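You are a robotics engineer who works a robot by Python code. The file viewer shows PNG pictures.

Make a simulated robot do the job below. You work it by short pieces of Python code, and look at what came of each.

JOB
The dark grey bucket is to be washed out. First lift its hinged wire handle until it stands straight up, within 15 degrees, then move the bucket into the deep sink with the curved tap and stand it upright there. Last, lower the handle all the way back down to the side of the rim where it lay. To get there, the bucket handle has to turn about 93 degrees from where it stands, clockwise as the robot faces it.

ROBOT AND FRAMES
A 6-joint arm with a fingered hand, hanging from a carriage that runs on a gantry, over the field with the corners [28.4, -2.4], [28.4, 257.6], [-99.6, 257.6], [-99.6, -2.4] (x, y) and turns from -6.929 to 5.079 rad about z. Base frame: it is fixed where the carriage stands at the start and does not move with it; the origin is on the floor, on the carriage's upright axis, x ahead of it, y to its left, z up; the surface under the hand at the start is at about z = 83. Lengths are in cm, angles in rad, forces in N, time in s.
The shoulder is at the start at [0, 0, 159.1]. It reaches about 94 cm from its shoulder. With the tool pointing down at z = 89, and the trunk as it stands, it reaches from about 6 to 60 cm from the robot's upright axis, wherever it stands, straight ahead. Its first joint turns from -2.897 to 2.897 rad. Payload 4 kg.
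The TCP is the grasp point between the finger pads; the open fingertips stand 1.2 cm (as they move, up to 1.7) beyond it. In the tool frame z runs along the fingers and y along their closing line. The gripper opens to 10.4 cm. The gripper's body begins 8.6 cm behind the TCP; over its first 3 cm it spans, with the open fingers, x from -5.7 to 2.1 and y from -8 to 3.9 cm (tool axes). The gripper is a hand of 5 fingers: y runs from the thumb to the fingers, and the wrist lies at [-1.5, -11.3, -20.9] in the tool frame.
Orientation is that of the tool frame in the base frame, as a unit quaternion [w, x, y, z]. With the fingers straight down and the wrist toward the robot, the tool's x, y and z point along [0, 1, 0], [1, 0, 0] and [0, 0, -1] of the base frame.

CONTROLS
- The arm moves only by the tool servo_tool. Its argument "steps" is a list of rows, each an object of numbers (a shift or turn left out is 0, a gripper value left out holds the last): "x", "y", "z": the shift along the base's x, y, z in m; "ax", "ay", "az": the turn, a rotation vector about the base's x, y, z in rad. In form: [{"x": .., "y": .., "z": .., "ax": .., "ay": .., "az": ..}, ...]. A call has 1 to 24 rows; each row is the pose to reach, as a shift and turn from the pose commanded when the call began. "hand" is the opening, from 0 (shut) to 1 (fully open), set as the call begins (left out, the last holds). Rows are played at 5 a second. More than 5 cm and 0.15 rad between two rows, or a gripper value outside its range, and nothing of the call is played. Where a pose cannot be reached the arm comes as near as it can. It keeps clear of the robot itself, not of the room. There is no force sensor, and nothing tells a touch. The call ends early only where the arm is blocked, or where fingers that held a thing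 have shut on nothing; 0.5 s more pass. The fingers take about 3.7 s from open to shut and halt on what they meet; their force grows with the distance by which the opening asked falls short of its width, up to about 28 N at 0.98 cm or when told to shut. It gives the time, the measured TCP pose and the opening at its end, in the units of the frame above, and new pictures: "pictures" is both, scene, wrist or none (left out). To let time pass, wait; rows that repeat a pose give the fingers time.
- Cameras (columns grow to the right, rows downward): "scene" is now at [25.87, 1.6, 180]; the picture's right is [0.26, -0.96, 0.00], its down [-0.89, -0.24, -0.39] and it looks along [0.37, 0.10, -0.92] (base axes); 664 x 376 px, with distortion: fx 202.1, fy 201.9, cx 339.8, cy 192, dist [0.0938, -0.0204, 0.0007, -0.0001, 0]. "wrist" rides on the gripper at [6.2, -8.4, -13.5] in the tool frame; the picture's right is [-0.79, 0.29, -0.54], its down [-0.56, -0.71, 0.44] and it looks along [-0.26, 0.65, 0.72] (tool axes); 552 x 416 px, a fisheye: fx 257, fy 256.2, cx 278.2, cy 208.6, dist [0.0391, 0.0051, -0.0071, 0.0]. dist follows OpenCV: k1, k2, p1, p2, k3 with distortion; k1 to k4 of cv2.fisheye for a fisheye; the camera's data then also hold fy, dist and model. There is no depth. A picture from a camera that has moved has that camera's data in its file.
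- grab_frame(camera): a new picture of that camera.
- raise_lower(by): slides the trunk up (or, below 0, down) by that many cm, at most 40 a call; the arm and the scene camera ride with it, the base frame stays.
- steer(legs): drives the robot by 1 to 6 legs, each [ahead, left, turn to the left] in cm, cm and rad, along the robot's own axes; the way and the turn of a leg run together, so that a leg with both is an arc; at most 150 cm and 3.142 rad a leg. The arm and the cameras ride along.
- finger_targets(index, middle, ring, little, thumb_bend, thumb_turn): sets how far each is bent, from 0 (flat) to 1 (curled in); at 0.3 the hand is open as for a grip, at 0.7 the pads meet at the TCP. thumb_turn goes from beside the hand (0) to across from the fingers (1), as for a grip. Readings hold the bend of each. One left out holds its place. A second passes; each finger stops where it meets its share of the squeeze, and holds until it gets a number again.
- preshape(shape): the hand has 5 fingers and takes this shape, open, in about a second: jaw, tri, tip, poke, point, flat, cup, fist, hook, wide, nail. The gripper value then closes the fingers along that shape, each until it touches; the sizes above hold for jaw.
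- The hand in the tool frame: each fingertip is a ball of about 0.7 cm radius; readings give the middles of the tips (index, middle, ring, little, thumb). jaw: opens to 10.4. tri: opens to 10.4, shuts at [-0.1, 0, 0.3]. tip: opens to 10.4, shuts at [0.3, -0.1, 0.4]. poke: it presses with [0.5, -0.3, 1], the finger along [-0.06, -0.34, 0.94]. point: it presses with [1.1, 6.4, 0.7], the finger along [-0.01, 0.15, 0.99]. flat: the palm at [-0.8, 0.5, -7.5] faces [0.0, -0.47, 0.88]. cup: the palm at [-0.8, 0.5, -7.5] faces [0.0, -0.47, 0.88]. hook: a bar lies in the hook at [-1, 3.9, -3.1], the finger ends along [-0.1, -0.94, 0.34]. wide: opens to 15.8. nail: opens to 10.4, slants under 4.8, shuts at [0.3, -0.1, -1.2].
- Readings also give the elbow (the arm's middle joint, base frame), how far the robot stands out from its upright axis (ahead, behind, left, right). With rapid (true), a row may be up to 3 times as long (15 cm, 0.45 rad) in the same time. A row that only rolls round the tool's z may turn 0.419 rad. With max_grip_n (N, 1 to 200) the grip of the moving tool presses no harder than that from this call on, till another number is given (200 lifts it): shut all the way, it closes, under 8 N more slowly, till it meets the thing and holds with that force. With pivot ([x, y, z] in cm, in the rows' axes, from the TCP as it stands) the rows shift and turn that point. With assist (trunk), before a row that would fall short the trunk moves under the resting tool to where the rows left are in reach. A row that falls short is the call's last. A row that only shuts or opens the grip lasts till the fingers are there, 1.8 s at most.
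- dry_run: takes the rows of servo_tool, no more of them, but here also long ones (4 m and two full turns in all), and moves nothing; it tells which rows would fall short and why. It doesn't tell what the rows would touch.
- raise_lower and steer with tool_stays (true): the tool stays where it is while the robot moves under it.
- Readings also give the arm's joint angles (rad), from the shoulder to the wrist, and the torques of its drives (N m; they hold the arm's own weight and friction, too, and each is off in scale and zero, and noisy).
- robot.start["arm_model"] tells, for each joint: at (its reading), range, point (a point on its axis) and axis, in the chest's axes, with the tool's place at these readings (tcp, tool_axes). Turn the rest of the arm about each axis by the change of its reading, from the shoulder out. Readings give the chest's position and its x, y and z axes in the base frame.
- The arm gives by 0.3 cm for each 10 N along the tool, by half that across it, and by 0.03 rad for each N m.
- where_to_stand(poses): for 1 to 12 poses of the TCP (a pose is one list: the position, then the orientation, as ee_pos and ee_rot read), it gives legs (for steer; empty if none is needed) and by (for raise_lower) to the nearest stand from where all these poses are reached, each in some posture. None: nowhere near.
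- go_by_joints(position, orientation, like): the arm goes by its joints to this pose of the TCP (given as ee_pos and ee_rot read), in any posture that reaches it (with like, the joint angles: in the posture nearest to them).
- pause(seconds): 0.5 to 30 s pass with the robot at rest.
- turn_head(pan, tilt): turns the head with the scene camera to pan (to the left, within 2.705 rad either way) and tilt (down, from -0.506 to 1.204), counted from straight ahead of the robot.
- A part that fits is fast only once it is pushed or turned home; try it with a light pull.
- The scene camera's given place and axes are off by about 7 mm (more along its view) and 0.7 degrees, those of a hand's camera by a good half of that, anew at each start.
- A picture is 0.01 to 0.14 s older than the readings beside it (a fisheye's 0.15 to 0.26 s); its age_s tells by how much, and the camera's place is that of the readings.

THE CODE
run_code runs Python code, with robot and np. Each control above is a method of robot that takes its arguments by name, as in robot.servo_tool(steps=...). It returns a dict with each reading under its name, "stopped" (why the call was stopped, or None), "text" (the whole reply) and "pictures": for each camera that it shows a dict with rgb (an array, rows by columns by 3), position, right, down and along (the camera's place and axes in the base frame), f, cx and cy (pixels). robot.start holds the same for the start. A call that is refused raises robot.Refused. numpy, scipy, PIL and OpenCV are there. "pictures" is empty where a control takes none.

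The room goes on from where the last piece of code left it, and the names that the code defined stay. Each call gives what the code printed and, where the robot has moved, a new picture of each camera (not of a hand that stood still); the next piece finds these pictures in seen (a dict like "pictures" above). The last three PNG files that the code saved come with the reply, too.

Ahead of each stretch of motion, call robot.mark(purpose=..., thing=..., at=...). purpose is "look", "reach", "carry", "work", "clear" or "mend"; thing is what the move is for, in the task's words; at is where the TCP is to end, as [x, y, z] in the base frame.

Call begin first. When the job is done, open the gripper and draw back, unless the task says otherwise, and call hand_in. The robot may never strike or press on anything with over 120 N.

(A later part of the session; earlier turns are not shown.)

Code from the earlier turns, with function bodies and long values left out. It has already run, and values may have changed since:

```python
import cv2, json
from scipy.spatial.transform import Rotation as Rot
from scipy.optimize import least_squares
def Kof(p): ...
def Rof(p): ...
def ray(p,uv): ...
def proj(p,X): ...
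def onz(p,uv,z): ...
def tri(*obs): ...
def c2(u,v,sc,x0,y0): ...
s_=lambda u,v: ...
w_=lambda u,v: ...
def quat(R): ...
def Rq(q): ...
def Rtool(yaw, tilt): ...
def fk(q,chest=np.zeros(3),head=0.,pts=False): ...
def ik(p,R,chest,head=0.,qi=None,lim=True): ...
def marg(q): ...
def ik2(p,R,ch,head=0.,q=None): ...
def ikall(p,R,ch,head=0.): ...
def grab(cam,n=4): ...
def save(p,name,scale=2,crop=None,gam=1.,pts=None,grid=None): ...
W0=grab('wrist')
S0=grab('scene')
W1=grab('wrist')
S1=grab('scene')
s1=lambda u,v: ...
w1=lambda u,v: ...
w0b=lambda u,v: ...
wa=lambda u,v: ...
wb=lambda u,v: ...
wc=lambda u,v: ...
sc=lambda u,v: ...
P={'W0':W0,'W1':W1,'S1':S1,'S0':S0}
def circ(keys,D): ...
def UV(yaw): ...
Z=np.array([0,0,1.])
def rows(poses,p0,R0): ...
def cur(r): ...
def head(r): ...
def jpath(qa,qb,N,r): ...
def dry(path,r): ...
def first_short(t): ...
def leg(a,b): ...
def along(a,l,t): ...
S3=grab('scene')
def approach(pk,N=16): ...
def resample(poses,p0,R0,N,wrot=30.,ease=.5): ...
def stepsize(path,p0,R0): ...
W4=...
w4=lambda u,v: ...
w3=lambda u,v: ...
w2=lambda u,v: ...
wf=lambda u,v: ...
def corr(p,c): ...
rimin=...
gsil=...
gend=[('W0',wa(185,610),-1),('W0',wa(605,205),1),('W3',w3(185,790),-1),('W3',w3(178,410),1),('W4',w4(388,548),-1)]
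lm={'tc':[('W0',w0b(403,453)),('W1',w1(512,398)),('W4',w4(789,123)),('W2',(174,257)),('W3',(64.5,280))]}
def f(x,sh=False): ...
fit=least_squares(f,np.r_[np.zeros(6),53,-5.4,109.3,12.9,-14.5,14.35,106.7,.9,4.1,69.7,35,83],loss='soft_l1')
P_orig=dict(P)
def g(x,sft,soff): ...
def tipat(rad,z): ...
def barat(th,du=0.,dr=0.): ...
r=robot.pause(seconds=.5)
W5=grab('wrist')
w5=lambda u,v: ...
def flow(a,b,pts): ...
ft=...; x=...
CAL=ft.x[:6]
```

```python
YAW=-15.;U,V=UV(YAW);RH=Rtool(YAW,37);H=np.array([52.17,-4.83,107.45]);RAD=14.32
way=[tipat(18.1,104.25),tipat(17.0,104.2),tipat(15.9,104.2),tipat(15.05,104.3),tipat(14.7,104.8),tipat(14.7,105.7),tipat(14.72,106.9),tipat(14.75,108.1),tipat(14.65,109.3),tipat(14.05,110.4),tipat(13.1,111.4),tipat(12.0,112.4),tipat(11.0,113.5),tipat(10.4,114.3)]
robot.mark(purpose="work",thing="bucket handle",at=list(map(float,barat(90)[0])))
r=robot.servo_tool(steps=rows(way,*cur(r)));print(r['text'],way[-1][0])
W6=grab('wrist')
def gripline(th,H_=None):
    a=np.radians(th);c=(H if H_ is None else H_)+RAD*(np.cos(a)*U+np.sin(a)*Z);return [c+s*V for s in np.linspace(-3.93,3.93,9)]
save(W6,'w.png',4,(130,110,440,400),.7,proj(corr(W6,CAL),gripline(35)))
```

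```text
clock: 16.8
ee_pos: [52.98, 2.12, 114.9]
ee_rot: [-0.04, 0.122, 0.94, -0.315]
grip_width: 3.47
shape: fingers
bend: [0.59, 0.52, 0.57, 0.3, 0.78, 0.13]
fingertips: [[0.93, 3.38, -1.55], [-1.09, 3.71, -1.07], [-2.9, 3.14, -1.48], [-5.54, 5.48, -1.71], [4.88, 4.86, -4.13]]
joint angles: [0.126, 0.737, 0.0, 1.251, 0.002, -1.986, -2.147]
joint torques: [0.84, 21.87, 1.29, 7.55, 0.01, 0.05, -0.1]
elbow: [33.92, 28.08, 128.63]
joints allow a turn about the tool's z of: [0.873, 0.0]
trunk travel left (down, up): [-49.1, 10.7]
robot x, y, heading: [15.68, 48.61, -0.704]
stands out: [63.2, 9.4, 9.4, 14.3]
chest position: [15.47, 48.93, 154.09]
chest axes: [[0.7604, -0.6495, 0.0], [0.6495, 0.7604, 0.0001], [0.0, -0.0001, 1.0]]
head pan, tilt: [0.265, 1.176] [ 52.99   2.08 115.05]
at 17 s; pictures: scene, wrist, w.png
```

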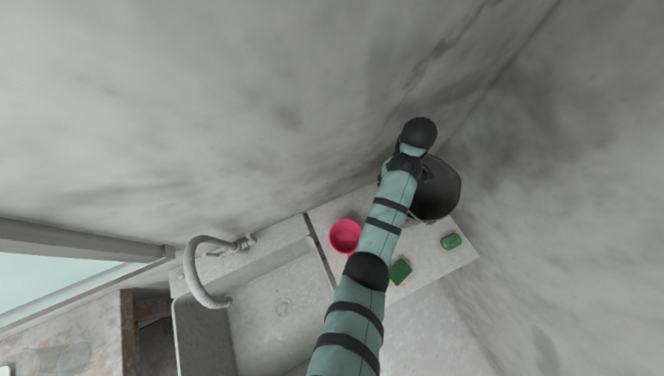

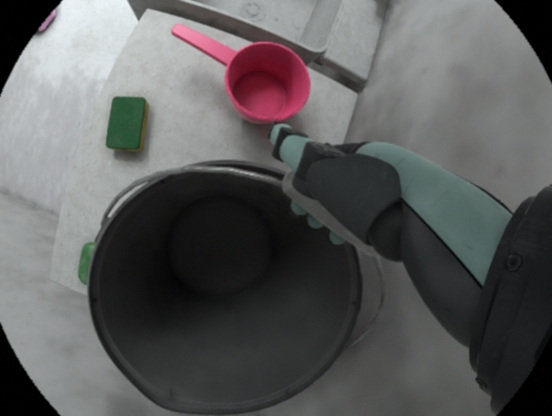

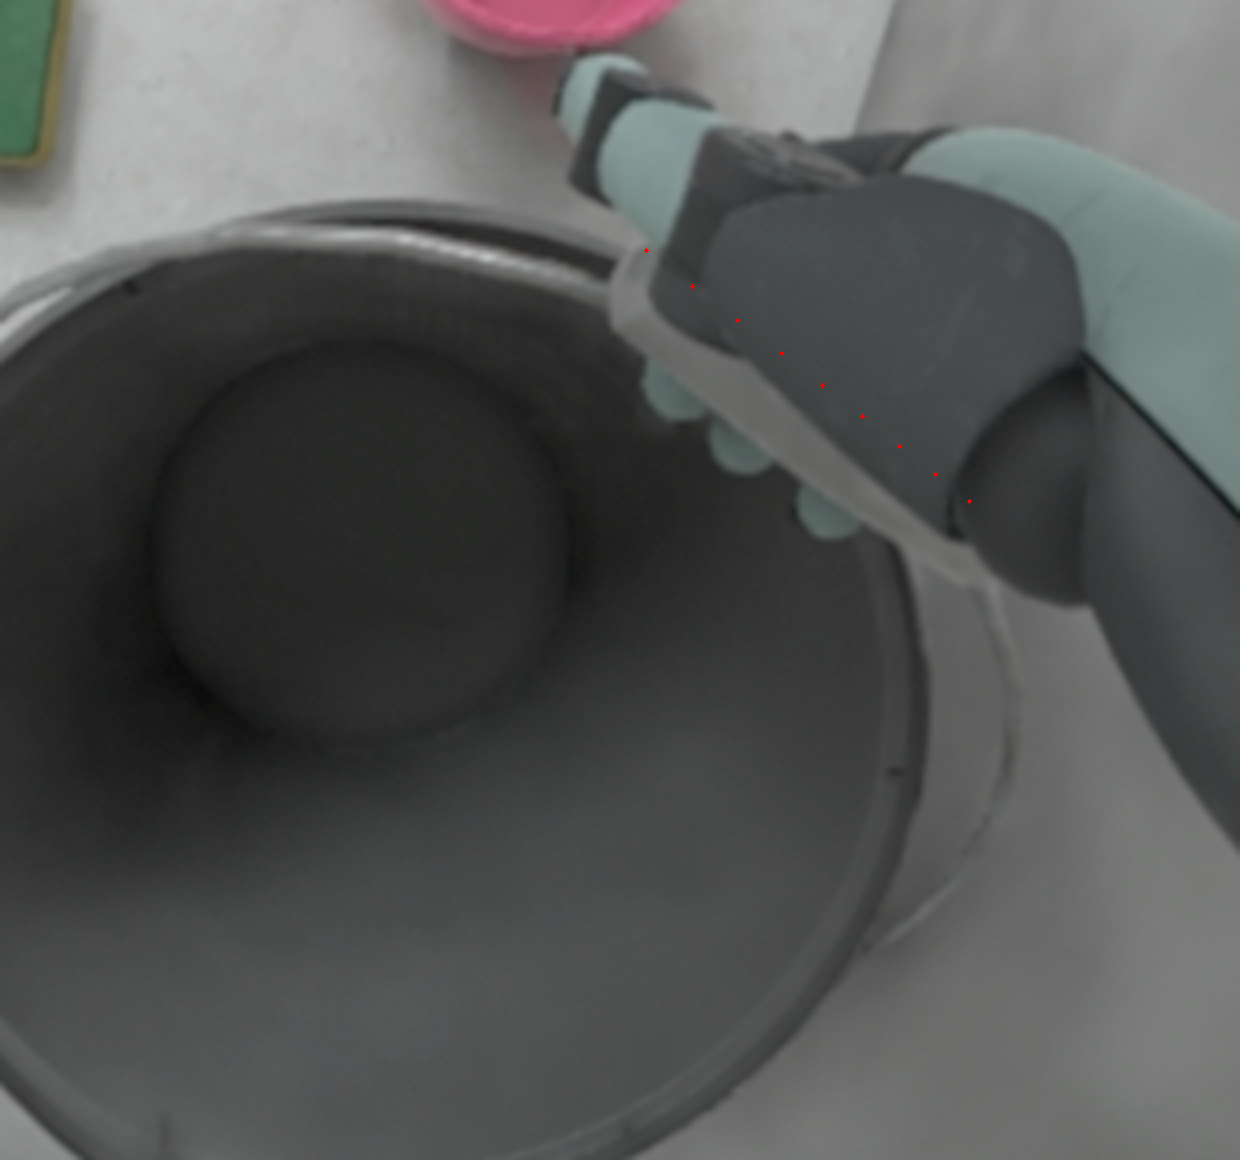

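```python
way=[barat(t,-.25*min(1,(t-35)/30),-.6) for t in (40,46,53,60,67,74,80,85,88.5,90)]
print(dry(way,r))
r=robot.servo_tool(steps=rows(way,*cur(r)));print(r['text'],way[-1][0])
W7=grab('wrist');r7=r
def circle(c,rad,n=48): return [np.array(c)+rad*np.array([np.cos(a),np.sin(a),0]) for a in np.linspace(0,2*np.pi,n,endpoint=False)]
def wire(th):
    a=np.radians(th);d=np.cos(a)*U+np.sin(a)*Z;return [H+14.3*(np.cos(b)*V+np.sin(b)*d) for b in np.linspace(0,np.pi,25)]
save(W7,'w.png',3,(60,60,460,416),.7,proj(corr(W7,CAL),gripline(90)+wire(90)+circle([H[0],H[1],109.15],13.05)))
```

```text
every row is in reach
clock: 19.2
ee_pos: [49.45, -9.56, 121.09]
ee_rot: [-0.046, 0.126, 0.94, -0.313]
grip_width: 3.47
shape: fingers
bend: [0.59, 0.52, 0.57, 0.33, 0.78, 0.13]
fingertips: [[0.93, 3.38, -1.55], [-1.09, 3.71, -1.07], [-2.9, 3.14, -1.48], [-5.38, 5.16, -1.72], [4.88, 4.86, -4.13]]
joint angles: [0.283, 1.044, 0.0, 0.831, -0.014, -1.881, -2.279]
joint torques: [0.39, 25.58, 1.32, 8.32, 0.12, -0.01, -0.19]
elbow: [34.39, 20.15, 138.52]
joints allow a turn about the tool's z of: [0.524, -0.175]
trunk travel left (down, up): [-49.1, 10.7]
robot x, y, heading: [15.68, 48.61, -0.704]
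stands out: [68.6, 9.4, 9.4, 25.2]
chest position: [15.46, 48.93, 154.09]
chest axes: [[0.7603, -0.6495, 0.0], [0.6495, 0.7603, 0.0], [0.0, 0.0, 1.0]]
head pan, tilt: [0.265, 1.176] [ 49.85  -9.62 121.04]
at 19 s; pictures: scene, wrist, w.png
```

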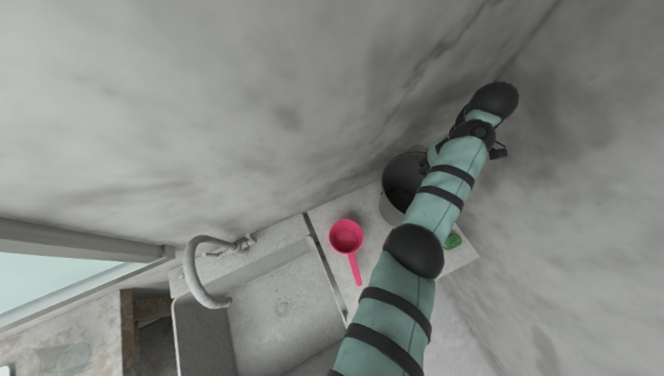

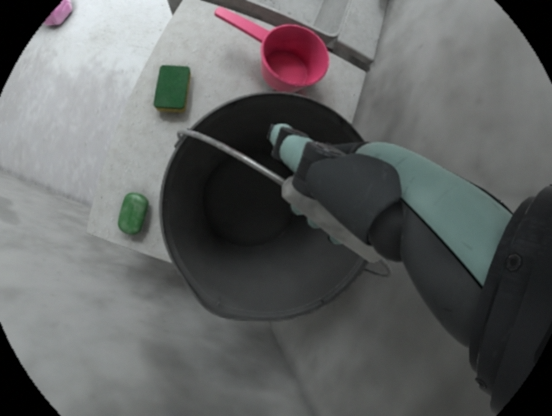

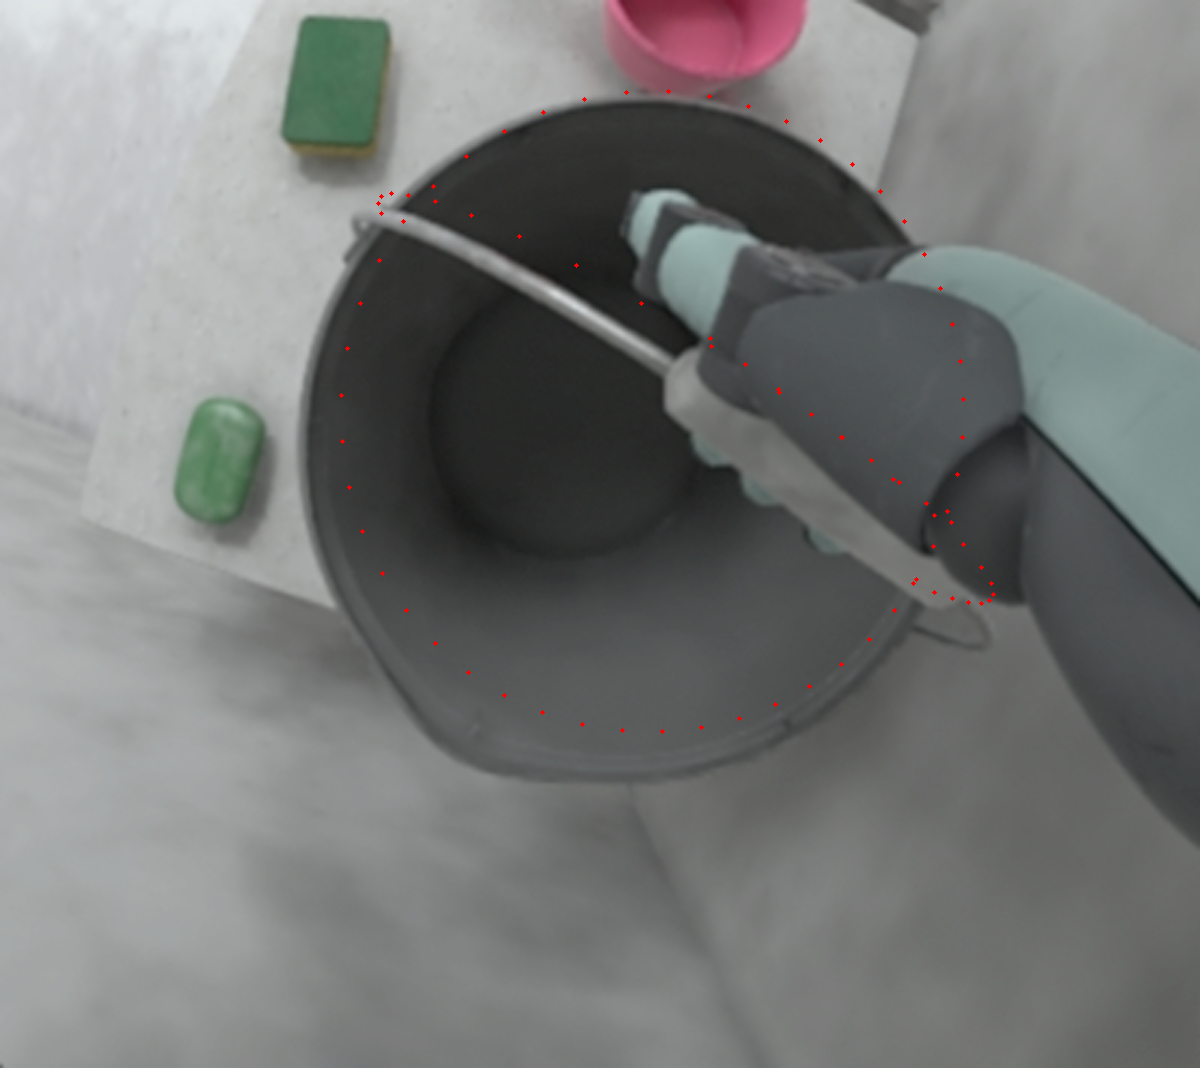

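```python
w7=lambda u,v:c2(u,v,3,60,60); w6=lambda u,v:c2(u,v,4,130,110)
def cfit(p,pts,z):
    X=onz(p,pts,z);o=least_squares(lambda q:np.hypot(X[:,0]-q[0],X[:,1]-q[1])-q[2],[*X[:,:2].mean(0),12]);return o.x,o.fun
c7=corr(W7,CAL);c6=corr(W6,CAL)
rim7=[w7(*q) for q in [(650,101),(520,128),(420,197),(335,320),(315,470),(350,590),(650,760),(790,715),(880,215),(780,130)]]
bot7=[w7(*q) for q in [(500,296),(445,355),(430,425),(462,510),(570,556),(650,530),(690,490)]]
print('7 rim',cfit(c7,rim7,109.15),'\nbottom',cfit(c7,bot7,83.6),'\ncorner',onz(c7,w7(918,38),83.15))
print('6 rim',cfit(c6,[w6(*q) for q in [(20,355),(130,283),(450,218),(865,550),(888,720),(840,920),(625,1130),(20,1040)]],109.15),'\nbottom',cfit(c6,[w6(*q) for q in [(360,340),(210,400),(150,540),(360,742),(565,540),(500,395)]],83.6))
print('5 bottom',cfit(corr(W0,CAL),[w_(*q) for q in [(480,390),(290,590),(490,785),(678,590),(345,450),(625,450),(345,725)]],83.6))
S7=grab('scene')
a=np.hstack([S3['rgb'][135:260,360:480],S7['rgb'][135:260,360:480]]);save({'rgb':a},'s.png',6,None,.7)
save(W7,'w.png',7,(250,150,420,300),.7)
```

```text
7 rim (array([51.85, -5.88, 13.4 ]), array([ 0.05, -0.08, -0.18, -0.  ,  0.06,  0.1 ,  0.04, -0.11, -0.06,
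        0.2 ])) 
bottom (array([51.84, -6.06, 10.09]), array([-0.03, -0.03,  0.  ,  0.12, -0.11, -0.08,  0.12])) 
corner [69.01 35.41 83.15]
6 rim (array([52.  , -5.3 , 13.13]), array([ 0.07,  0.04,  0.23, -0.24, -0.29,  0.12,  0.4 , -0.33])) 
bottom (array([51.94, -5.37,  9.93]), array([-0.03, -0.01,  0.04, -0.03,  0.04, -0.01]))
5 bottom (array([52.13, -5.03, 10.03]), array([ 0.04, -0.03, -0.02, -0.17, -0.15,  0.19,  0.14]))
at 19 s; pictures: s.png, w.png
```

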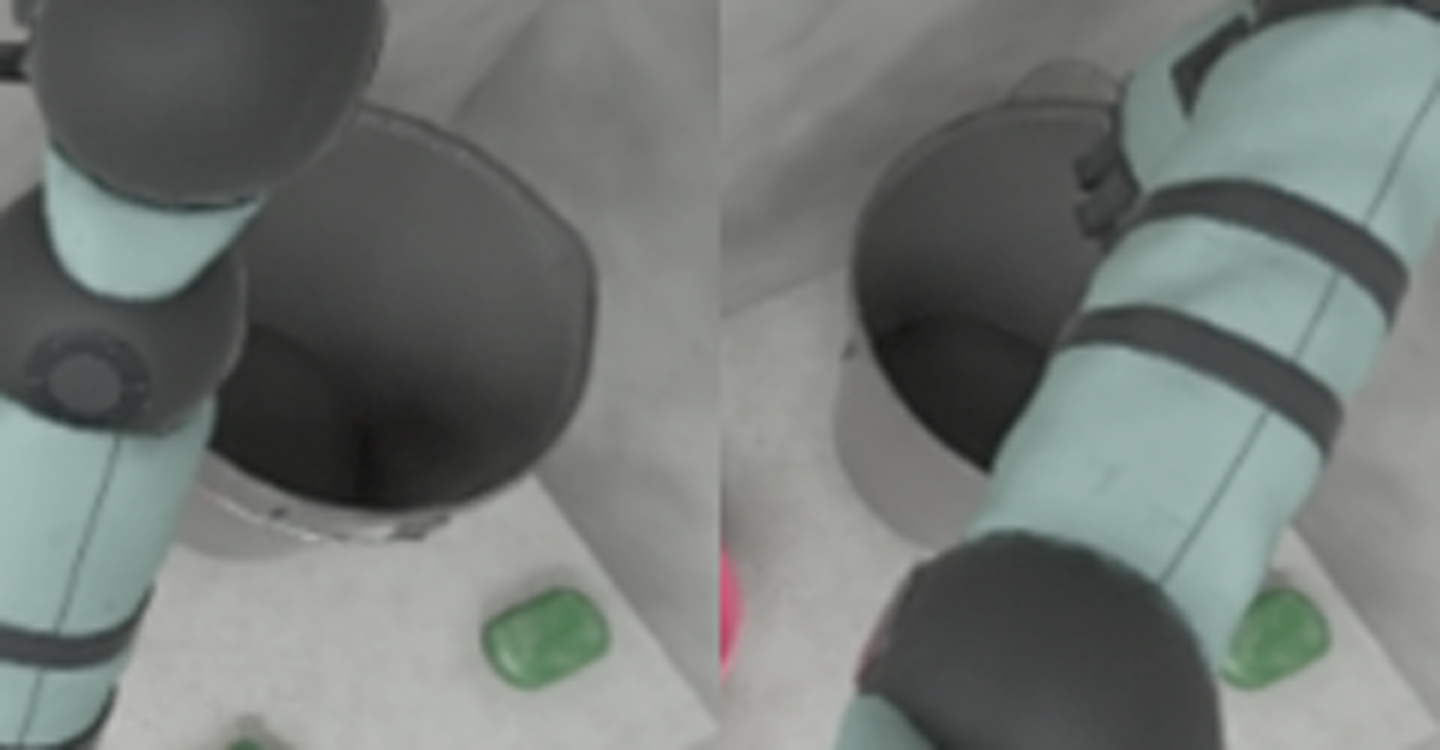

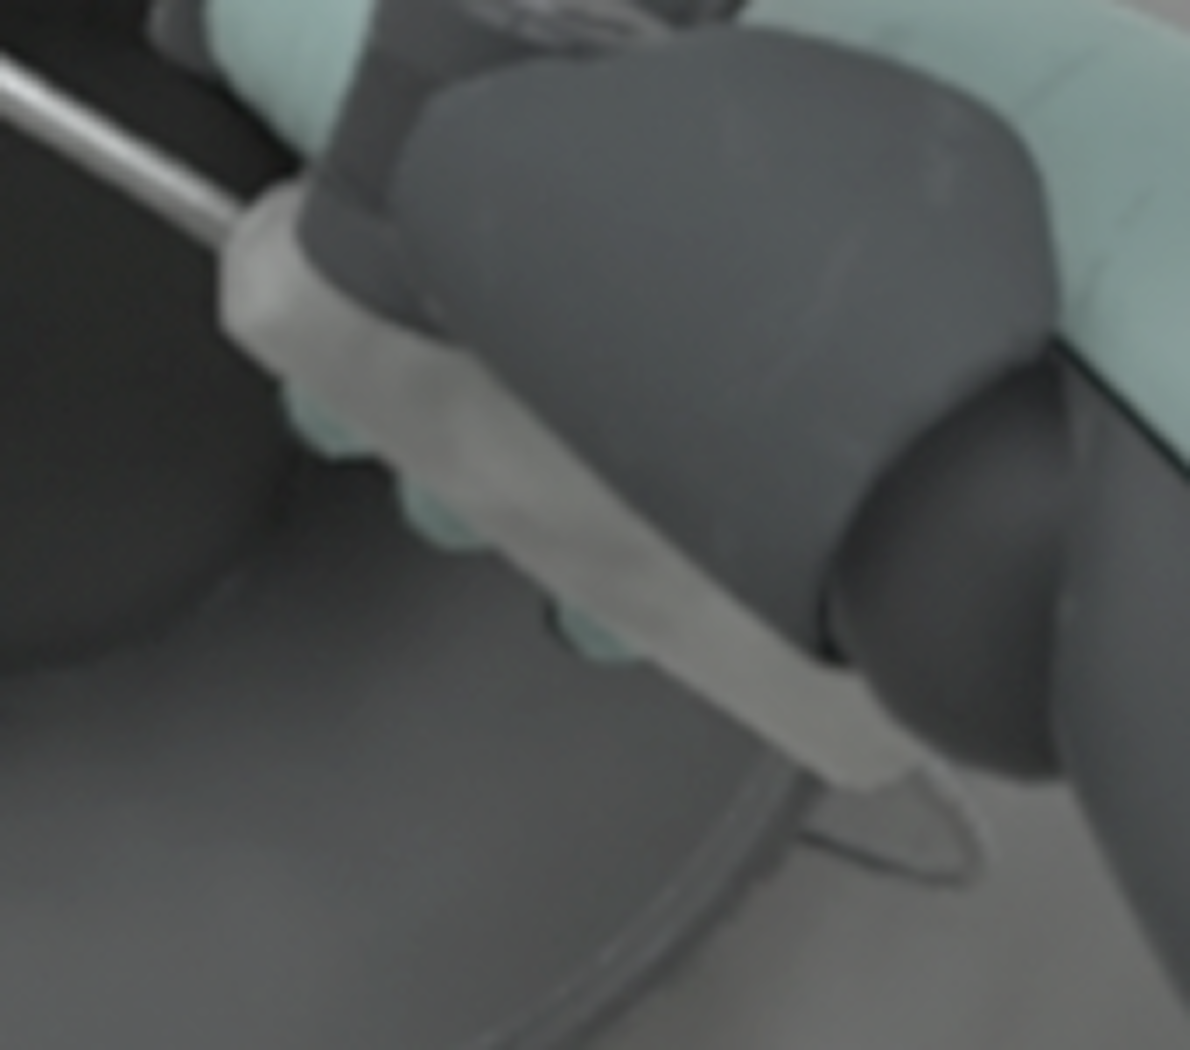

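```python
def uw(r,X):
    p,R=cur(r);t=(np.array(X)-p)@R;t=t.reshape(-1,3);return np.c_[t[:,0],.7986*t[:,1]-.6018*t[:,2],-.6018*t[:,1]-.7986*t[:,2]]
def from_uw(r,x,u,w):
    p,R=cur(r);return p+R@np.array([x,.7986*u-.6018*w,-.6018*u-.7986*w])
wz=lambda u,v:c2(u,v,7,250,150)
cam=uw(r,c7['position'])[0];print('cam',cam)
def at_w(c,r,uv,w):
    o=uw(r,c['position'])[0];d=uw(r,c['position']+ray(c,uv).reshape(-1,3))-o;return o+d*((w-o[2])/d[:,2])[:,None]
print('grip edge',at_w(c7,r,[wz(225,330),wz(385,460),wz(520,572),wz(660,665),wz(835,785)],.8))
print('tip ends',at_w(c7,r,[wz(322,455),wz(440,548),wz(590,660)],-.9))
print('wire',at_w(c7,r,[wz(230,228),wz(0,70)],.4))
print(ik(*way[-1],r['chest position'],head(r),r['joint angles'])[0].round(3).tolist(),r['joint angles'])
```

```text
cam [ 6.46  1.38 16.62]
grip edge [[ 2.52  3.37  0.8 ]
 [ 0.52  3.24  0.8 ]
 [-1.3   3.12  0.8 ]
 [-3.23  3.17  0.8 ]
 [-5.98  3.22  0.8 ]]
tip ends [[ 0.5   3.11 -0.9 ]
 [-1.19  3.02 -0.9 ]
 [-3.46  2.95 -0.9 ]]
wire [[2.93 4.23 0.4 ]
 [5.52 4.18 0.4 ]]
[0.279, 1.051, 0.0, 0.816, 0.0, -1.867, -2.295] [0.283, 1.044, 0.0, 0.831, -0.014, -1.881, -2.279]
at 19 s; pictures: none, as the robot has not moved
```

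```python
robot.mark(purpose="reach",thing="bucket handle",at=r['ee_pos'])
r=robot.finger_targets(index=1,middle=1,ring=1)
def tips(r):
    t=np.array(r['fingertips']);return np.c_[t[:,0],.7986*t[:,1]-.6018*t[:,2],-.6018*t[:,1]-.7986*t[:,2]]
def brief(r): print(r['clock'],r['stopped'],r['ee_pos'],r['ee_rot'],r['bend'],r['joint angles'],r['joint torques'],'\n',tips(r))
brief(r);W8=grab('wrist',2);save(W8,'w.png',3,(100,60,460,380),.7)
```

```text
20.4 None [49.58, -9.34, 121.02] [-0.047, 0.125, 0.94, -0.315] [0.8, 0.79, 0.78, 0.33, 0.78, 0.13] [0.281, 1.044, 0.0, 0.831, -0.026, -1.88, -2.267] [0.22, 27.94, 1.51, 9.4, 0.15, -0.07, -0.17] 
 [[ 0.69  2.05  1.67]
 [-0.93  1.75  1.46]
 [-2.72  1.77  1.88]
 [-5.38  5.16 -1.73]
 [ 4.88  6.37  0.37]]
at 21 s; pictures: scene, wrist, w.png
```

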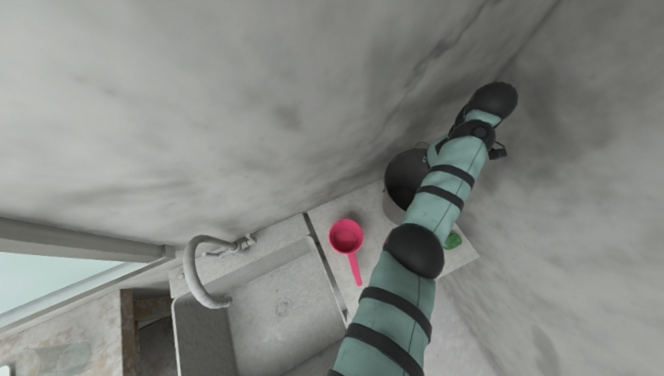

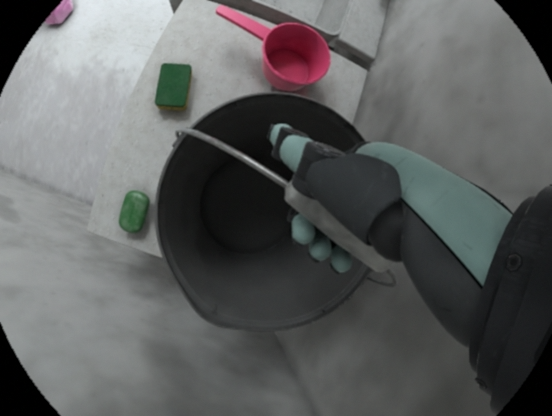

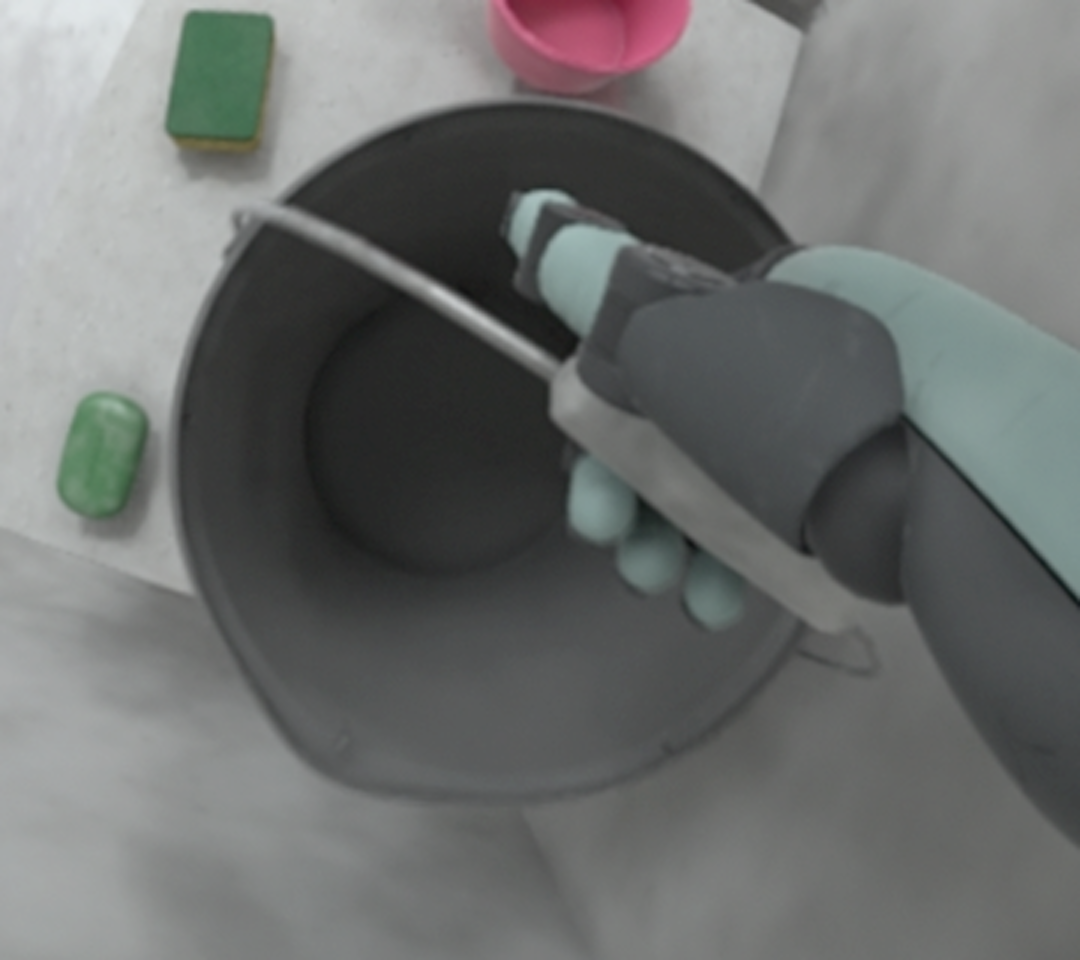

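```python
robot.mark(purpose="carry",thing="dark grey bucket",at=[30,54,93])
r=robot.raise_lower(by=10.5);brief(r);print(r['trunk travel left (down, up)'])
W9=grab('wrist');S9=grab('scene');r9=r;save(W9,'w.png',3,(100,40,460,380),.7);save(S9,'s.png',4,(150,130,480,376),.9)
```

```text
22.7 None [49.6, -9.56, 131.43] [-0.048, 0.125, 0.94, -0.315] [0.99, 0.97, 0.96, 0.32, 0.78, 0.13] [0.281, 1.045, 0.0, 0.827, -0.031, -1.878, -2.262] [0.47, 28.12, 1.38, 9.59, 0.04, -0.01, -0.1] 
 [[ 0.74  3.04  4.75]
 [-1.01  2.7   4.69]
 [-2.57  2.5   5.28]
 [-5.43  5.32 -1.87]
 [ 4.88  6.37  0.37]]
[-59.6, 0.2]
at 23 s; pictures: scene, wrist, w.png, s.png
```

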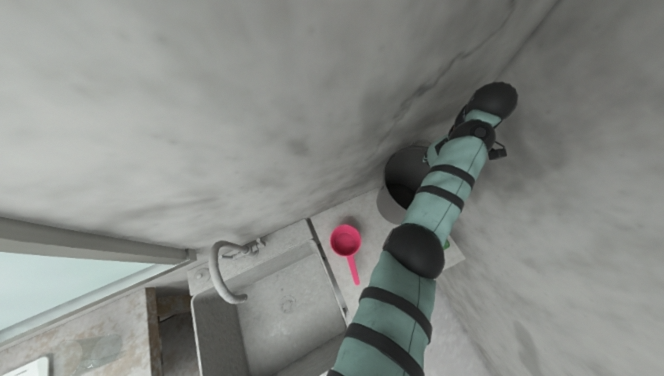

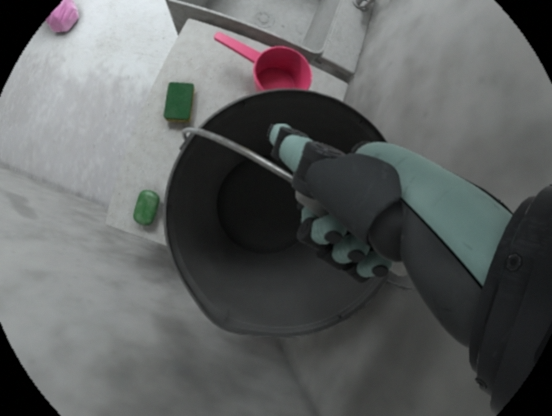

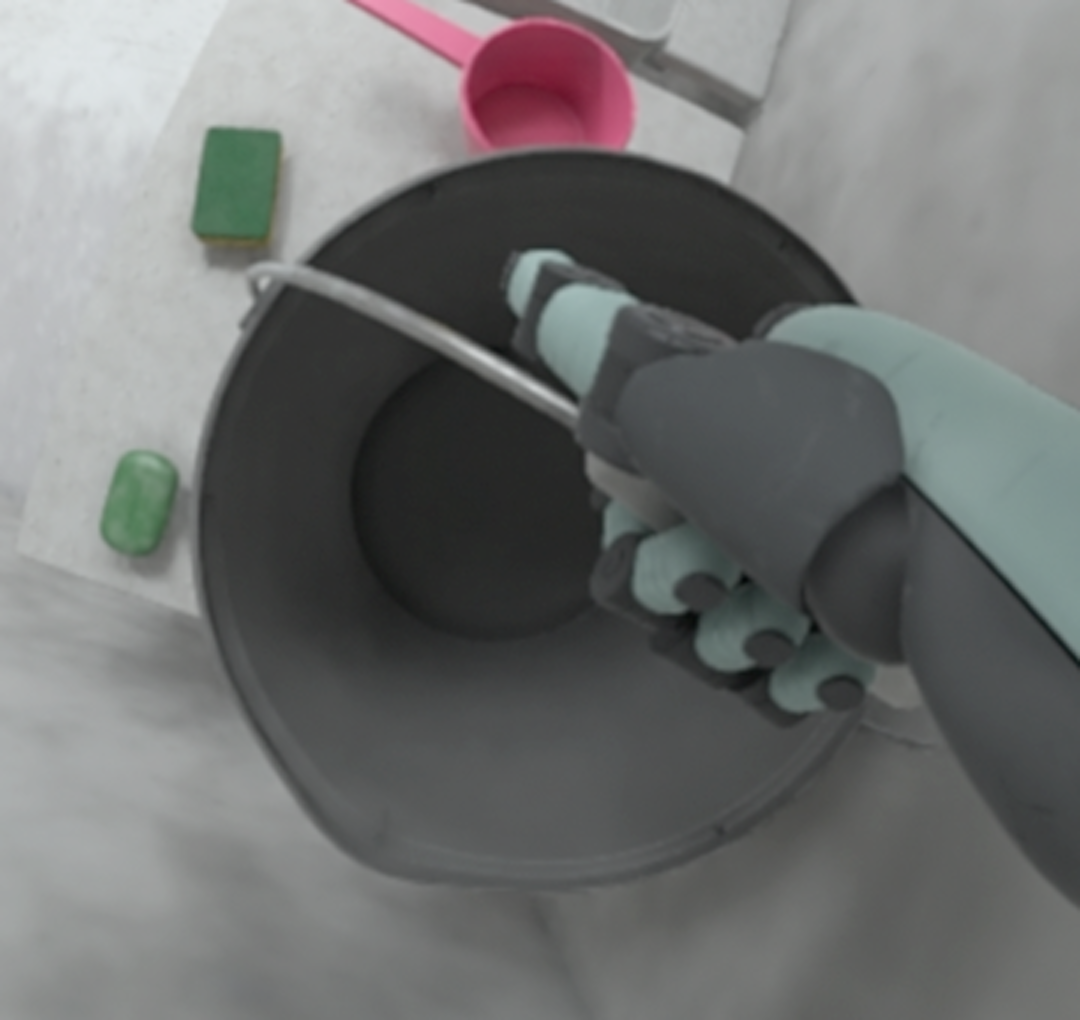

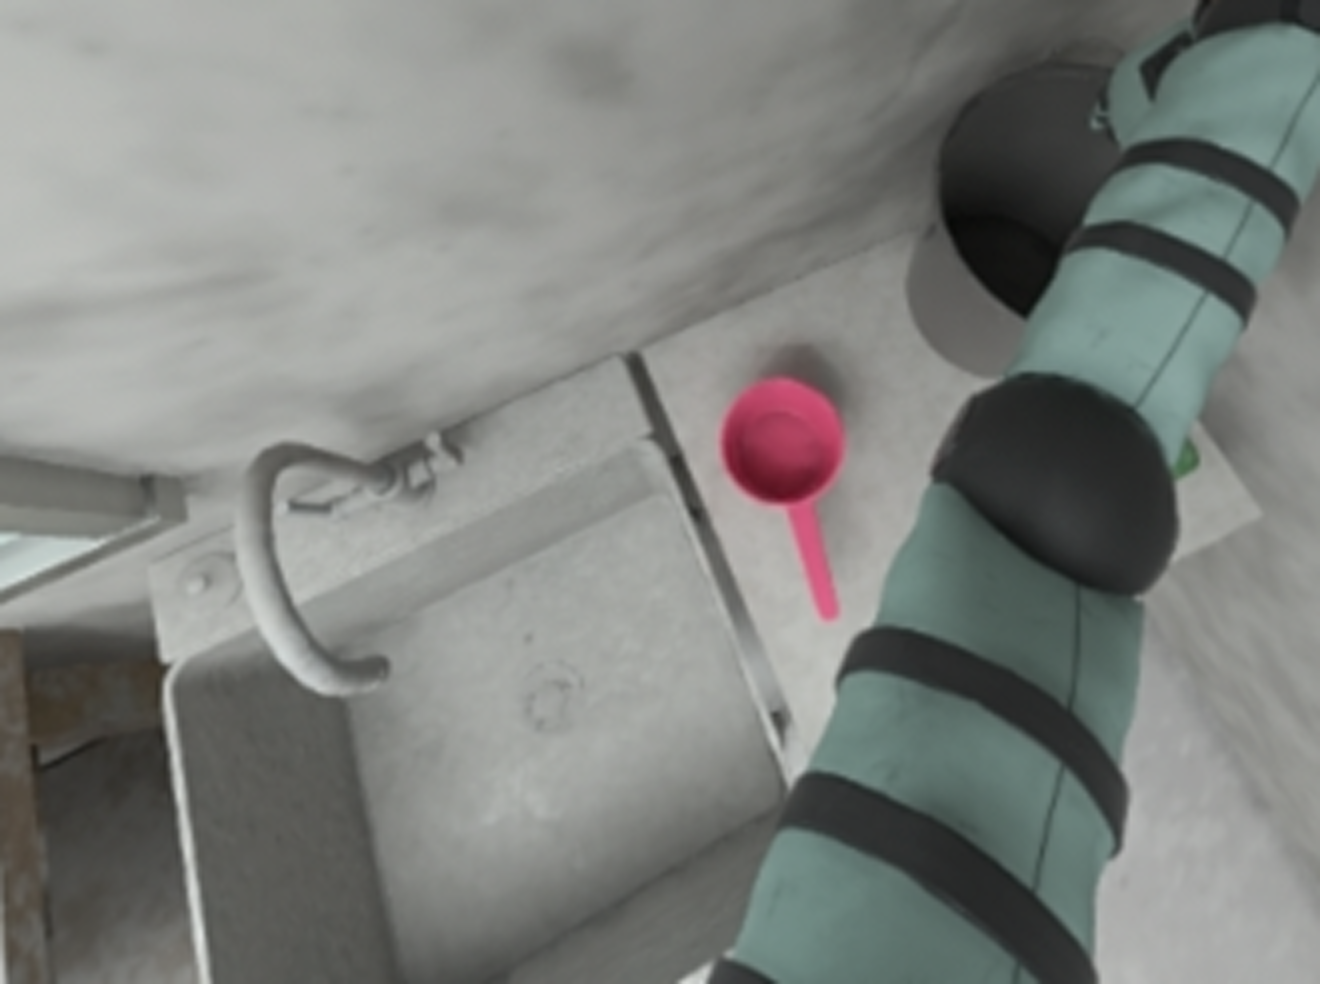

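```python
w9=lambda u,v:c2(u,v,3,100,40); s9=lambda u,v:c2(u,v,4,150,130)
def bucketfit(c,rim,bot,c0):
    def f(x):
        n=np.array([x[3],x[4],1.]);n/=np.linalg.norm(n);e=[]
        for pts,cc,rad,wt in ((rim,x[:3],13.08,1),(bot,x[:3]-25.6*n,9.97,.6)):
            d=ray(c,pts);X=c['position']+d*(((cc-c['position'])@n)/(d@n))[:,None];e+=list(wt*(np.linalg.norm(X-cc,axis=1)-rad))
        return e
    o=least_squares(f,np.r_[c0,0,0]);return o.x[:3],np.degrees(o.x[3:]),np.abs(o.fun).max().round(2)
print(bucketfit(c7,rim7,bot7,[52,-5,110]))
B9=bucketfit(corr(W9,CAL),[w9(*q) for q in [(570,152),(430,183),(310,268),(225,410),(207,560),(235,690),(560,865),(718,828),(845,305),(720,190)]],[w9(*q) for q in [(425,370),(372,425),(353,495),(390,590),(495,638),(585,610)]],[52,-5,121]);print(B9,uw(r,B9[0]))
for n,a,b,c in [('drain',(576,522),(521,574),(548,703)),('spout',(380,338),(436,408),(378,668)),('ledge far right',(780,293),(762,346),(620,355)),('ledge near right',(752,365),(737,421),(654,434)),('tap base',(566,272),(549,324),(415,480)),('ledge far left',(385,195),(362,250),(150,568))]:
    print(n,*tri((S0,s_(*a)),(S1,s1(*b)),(S9,s9(*c))))
print('drain w',tri((corr(W1,CAL),w1(116,541)),(corr(W9,CAL),(264,18))))
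for z in (84,85):
    print(z,'right rim',onz(S9,[s9(668,470),s9(785,785)],z),'left rim',onz(S9,[s9(168,700),s9(203,975)],z),'near',onz(S1,[s1(140,722),s1(350,783),s1(585,853)],z),onz(S0,[s_(110,648),s_(550,773)],z),sep='\n')
for z in (54.5,):
    print('floor',onz(S9,[s9(350,710),s9(400,975),s9(500,975),s9(780,800),s9(660,495),s9(370,632)],z),onz(S1,[s1(293,700),s1(620,798),s1(420,418)],z))
def ony(p,uv,y):
    d=ray(p,uv).reshape(-1,3);o=p['position'];return (o+d*((y-o[1])/d[:,1])[:,None]).squeeze()
print('tap',ony(S0,[s_(*q) for q in [(380,338),(345,312),(315,265),(307,210),(330,155),(385,122),(440,135),(490,190),(535,240)]],65.2))
```

```text
(array([ 51.65,  -5.87, 109.83]), array([-0.18,  0.32]), np.float64(0.2))
(array([ 52.5 ,  -6.43, 123.05]), array([-5.08, -0.63]), np.float64(0.42)) [[-2.06  3.81 -8.34]]
drain [36.5  66.02 53.27] [array([-0.1,  0.3]), array([-0. , -0.4]), array([ 0.2, -0. ])]
spout [ 44.79  65.5  105.07] [array([ 1.1, -1. ]), array([ 0.1, -0.1]), array([-0.1,  1.8])]
ledge far right [68.45 37.81 85.19] [array([ 0.1, -0.2]), array([-0.1,  0.2]), array([ 0.1, -0. ])]
ledge near right [57.8  37.94 84.74] [array([-0.2,  0. ]), array([0.6, 0.6]), array([-0.6, -0.2])]
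tap base [63.97 64.77 86.07] [array([ 0.6, -0.8]), array([ 0.2, -0. ]), array([-0.1,  1.3])]
ledge far left [68.15 92.58 85.29] [array([0.1, 0.1]), array([-0.1, -0.3]), array([0.2, 0.2])]
drain w (array([36.63, 65.28, 56.69]), [array([-0.4,  0.6]), array([0.5, 0.3])])
84
right rim
[[53.03 37.82 84.  ]
 [18.98 38.69 84.  ]]
left rim
[[54.61 93.58 84.  ]
 [30.22 93.81 84.  ]]
near
[[10.06 90.02 84.  ]
 [ 9.95 66.73 84.  ]
 [10.12 41.38 84.  ]]
[[10.27 90.29 84.  ]
 [ 9.89 41.11 84.  ]]
85
right rim
[[52.86 37.78 85.  ]
 [19.15 38.64 85.  ]]
left rim
[[54.42 92.99 85.  ]
 [30.27 93.22 85.  ]]
near
[[10.23 89.41 85.  ]
 [10.11 66.37 85.  ]
 [10.29 41.28 85.  ]]
[[10.43 89.37 85.  ]
 [10.06 40.7  85.  ]]
floor [[47.79 90.   54.5 ]
 [17.78 90.56 54.5 ]
 [12.35 79.78 54.5 ]
 [12.81 41.55 54.5 ]
 [55.03 41.65 54.5 ]
 [55.96 85.44 54.5 ]] [[12.42 89.7  54.5 ]
 [12.3  41.94 54.5 ]
 [55.24 90.16 54.5 ]]
tap [[ 44.18  65.2  105.61]
 [ 44.51  65.2  110.57]
 [ 46.53  65.2  115.73]
 [ 49.96  65.2  119.19]
 [ 54.92  65.2  120.32]
 [ 60.65  65.2  117.92]
 [ 63.8   65.2  112.43]
 [ 63.68  65.2  103.5 ]
 [ 63.53  65.2   93.57]]
at 23 s; pictures: none, as the robot has not moved
```

```python
R2=lambda a:np.array([[np.cos(a),-np.sin(a)],[np.sin(a),np.cos(a)]])
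a=np.r_[r['chest position'][:2],head(r)];brel=R2(-a[2])@(B9[0][:2]-a[:2]);print(brel)
hb=-.15;tgt=np.array([27.6,56.2]);b=np.r_[tgt-R2(hb)@brel,hb];L=leg(a,b);print(b,L)
for t in np.linspace(0,1,11):
    c=along(a,L,t);X=c[:2]+R2(c[2])@brel;print(c,X,np.hypot(*(X-[max(44.3,X[0]),65.2])).round(1))
```

```text
[ 64.17 -18.15]
[-33.13  83.74  -0.15] [-59.414160723654746, 11.49070448274416, 0.5569666756428432]
[15.5  49.05 -0.71] [52.5  -6.43] 71.6
[11.6  53.68 -0.65] [51.63  0.34] 64.9
[ 7.45 58.08 -0.6 ] [50.38  7.05] 58.1
[ 3.06 62.24 -0.54] [48.77 13.69] 51.5
[-1.56 66.15 -0.48] [46.78 20.22] 45.0
[-6.39 69.8  -0.43] [44.44 26.63] 38.6
[-11.41  73.18  -0.37] [41.74 32.9 ] 32.4
[-16.61  76.27  -0.32] [38.7  39.01] 26.8
[-21.98  79.06  -0.26] [35.32 44.94] 22.2
[-27.49  81.55  -0.21] [31.62 50.68] 19.3
[-33.13  83.74  -0.15] [27.6 56.2] 19.0
at 23 s; pictures: none, as the robot has not moved
```

```python
tgt=np.array([26.6,55.5]);b=np.r_[tgt-R2(hb)@brel,hb];L=leg(a,b)
r=robot.steer(legs=[L]);brief(r);print(r['chest position'],head(r))
W10=grab('wrist');S10=grab('scene');r10=r;save(W10,'w.png',2.5,None,.8);save(S10,'s.png',5,(300,60,540,270),.9)
```

```text
26.7 None [26.32, 50.98, 131.4] [0.04, -0.135, 0.938, -0.316] [1.0, 1.0, 1.0, 0.31, 0.78, 0.13] [0.281, 1.045, 0.0, 0.829, -0.026, -1.878, -2.265] [0.37, 27.38, 1.4, 9.35, 0.09, -0.01, -0.21] 
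 [[ 0.7   3.1   5.26]
 [-0.97  2.92  5.26]
 [-2.61  2.98  5.47]
 [-5.47  5.42 -1.74]
 [ 4.88  6.37  0.37]]
[-33.32, 82.89, 164.57] -0.15663306817361272
at 27 s; pictures: scene, wrist, w.png, s.png
```

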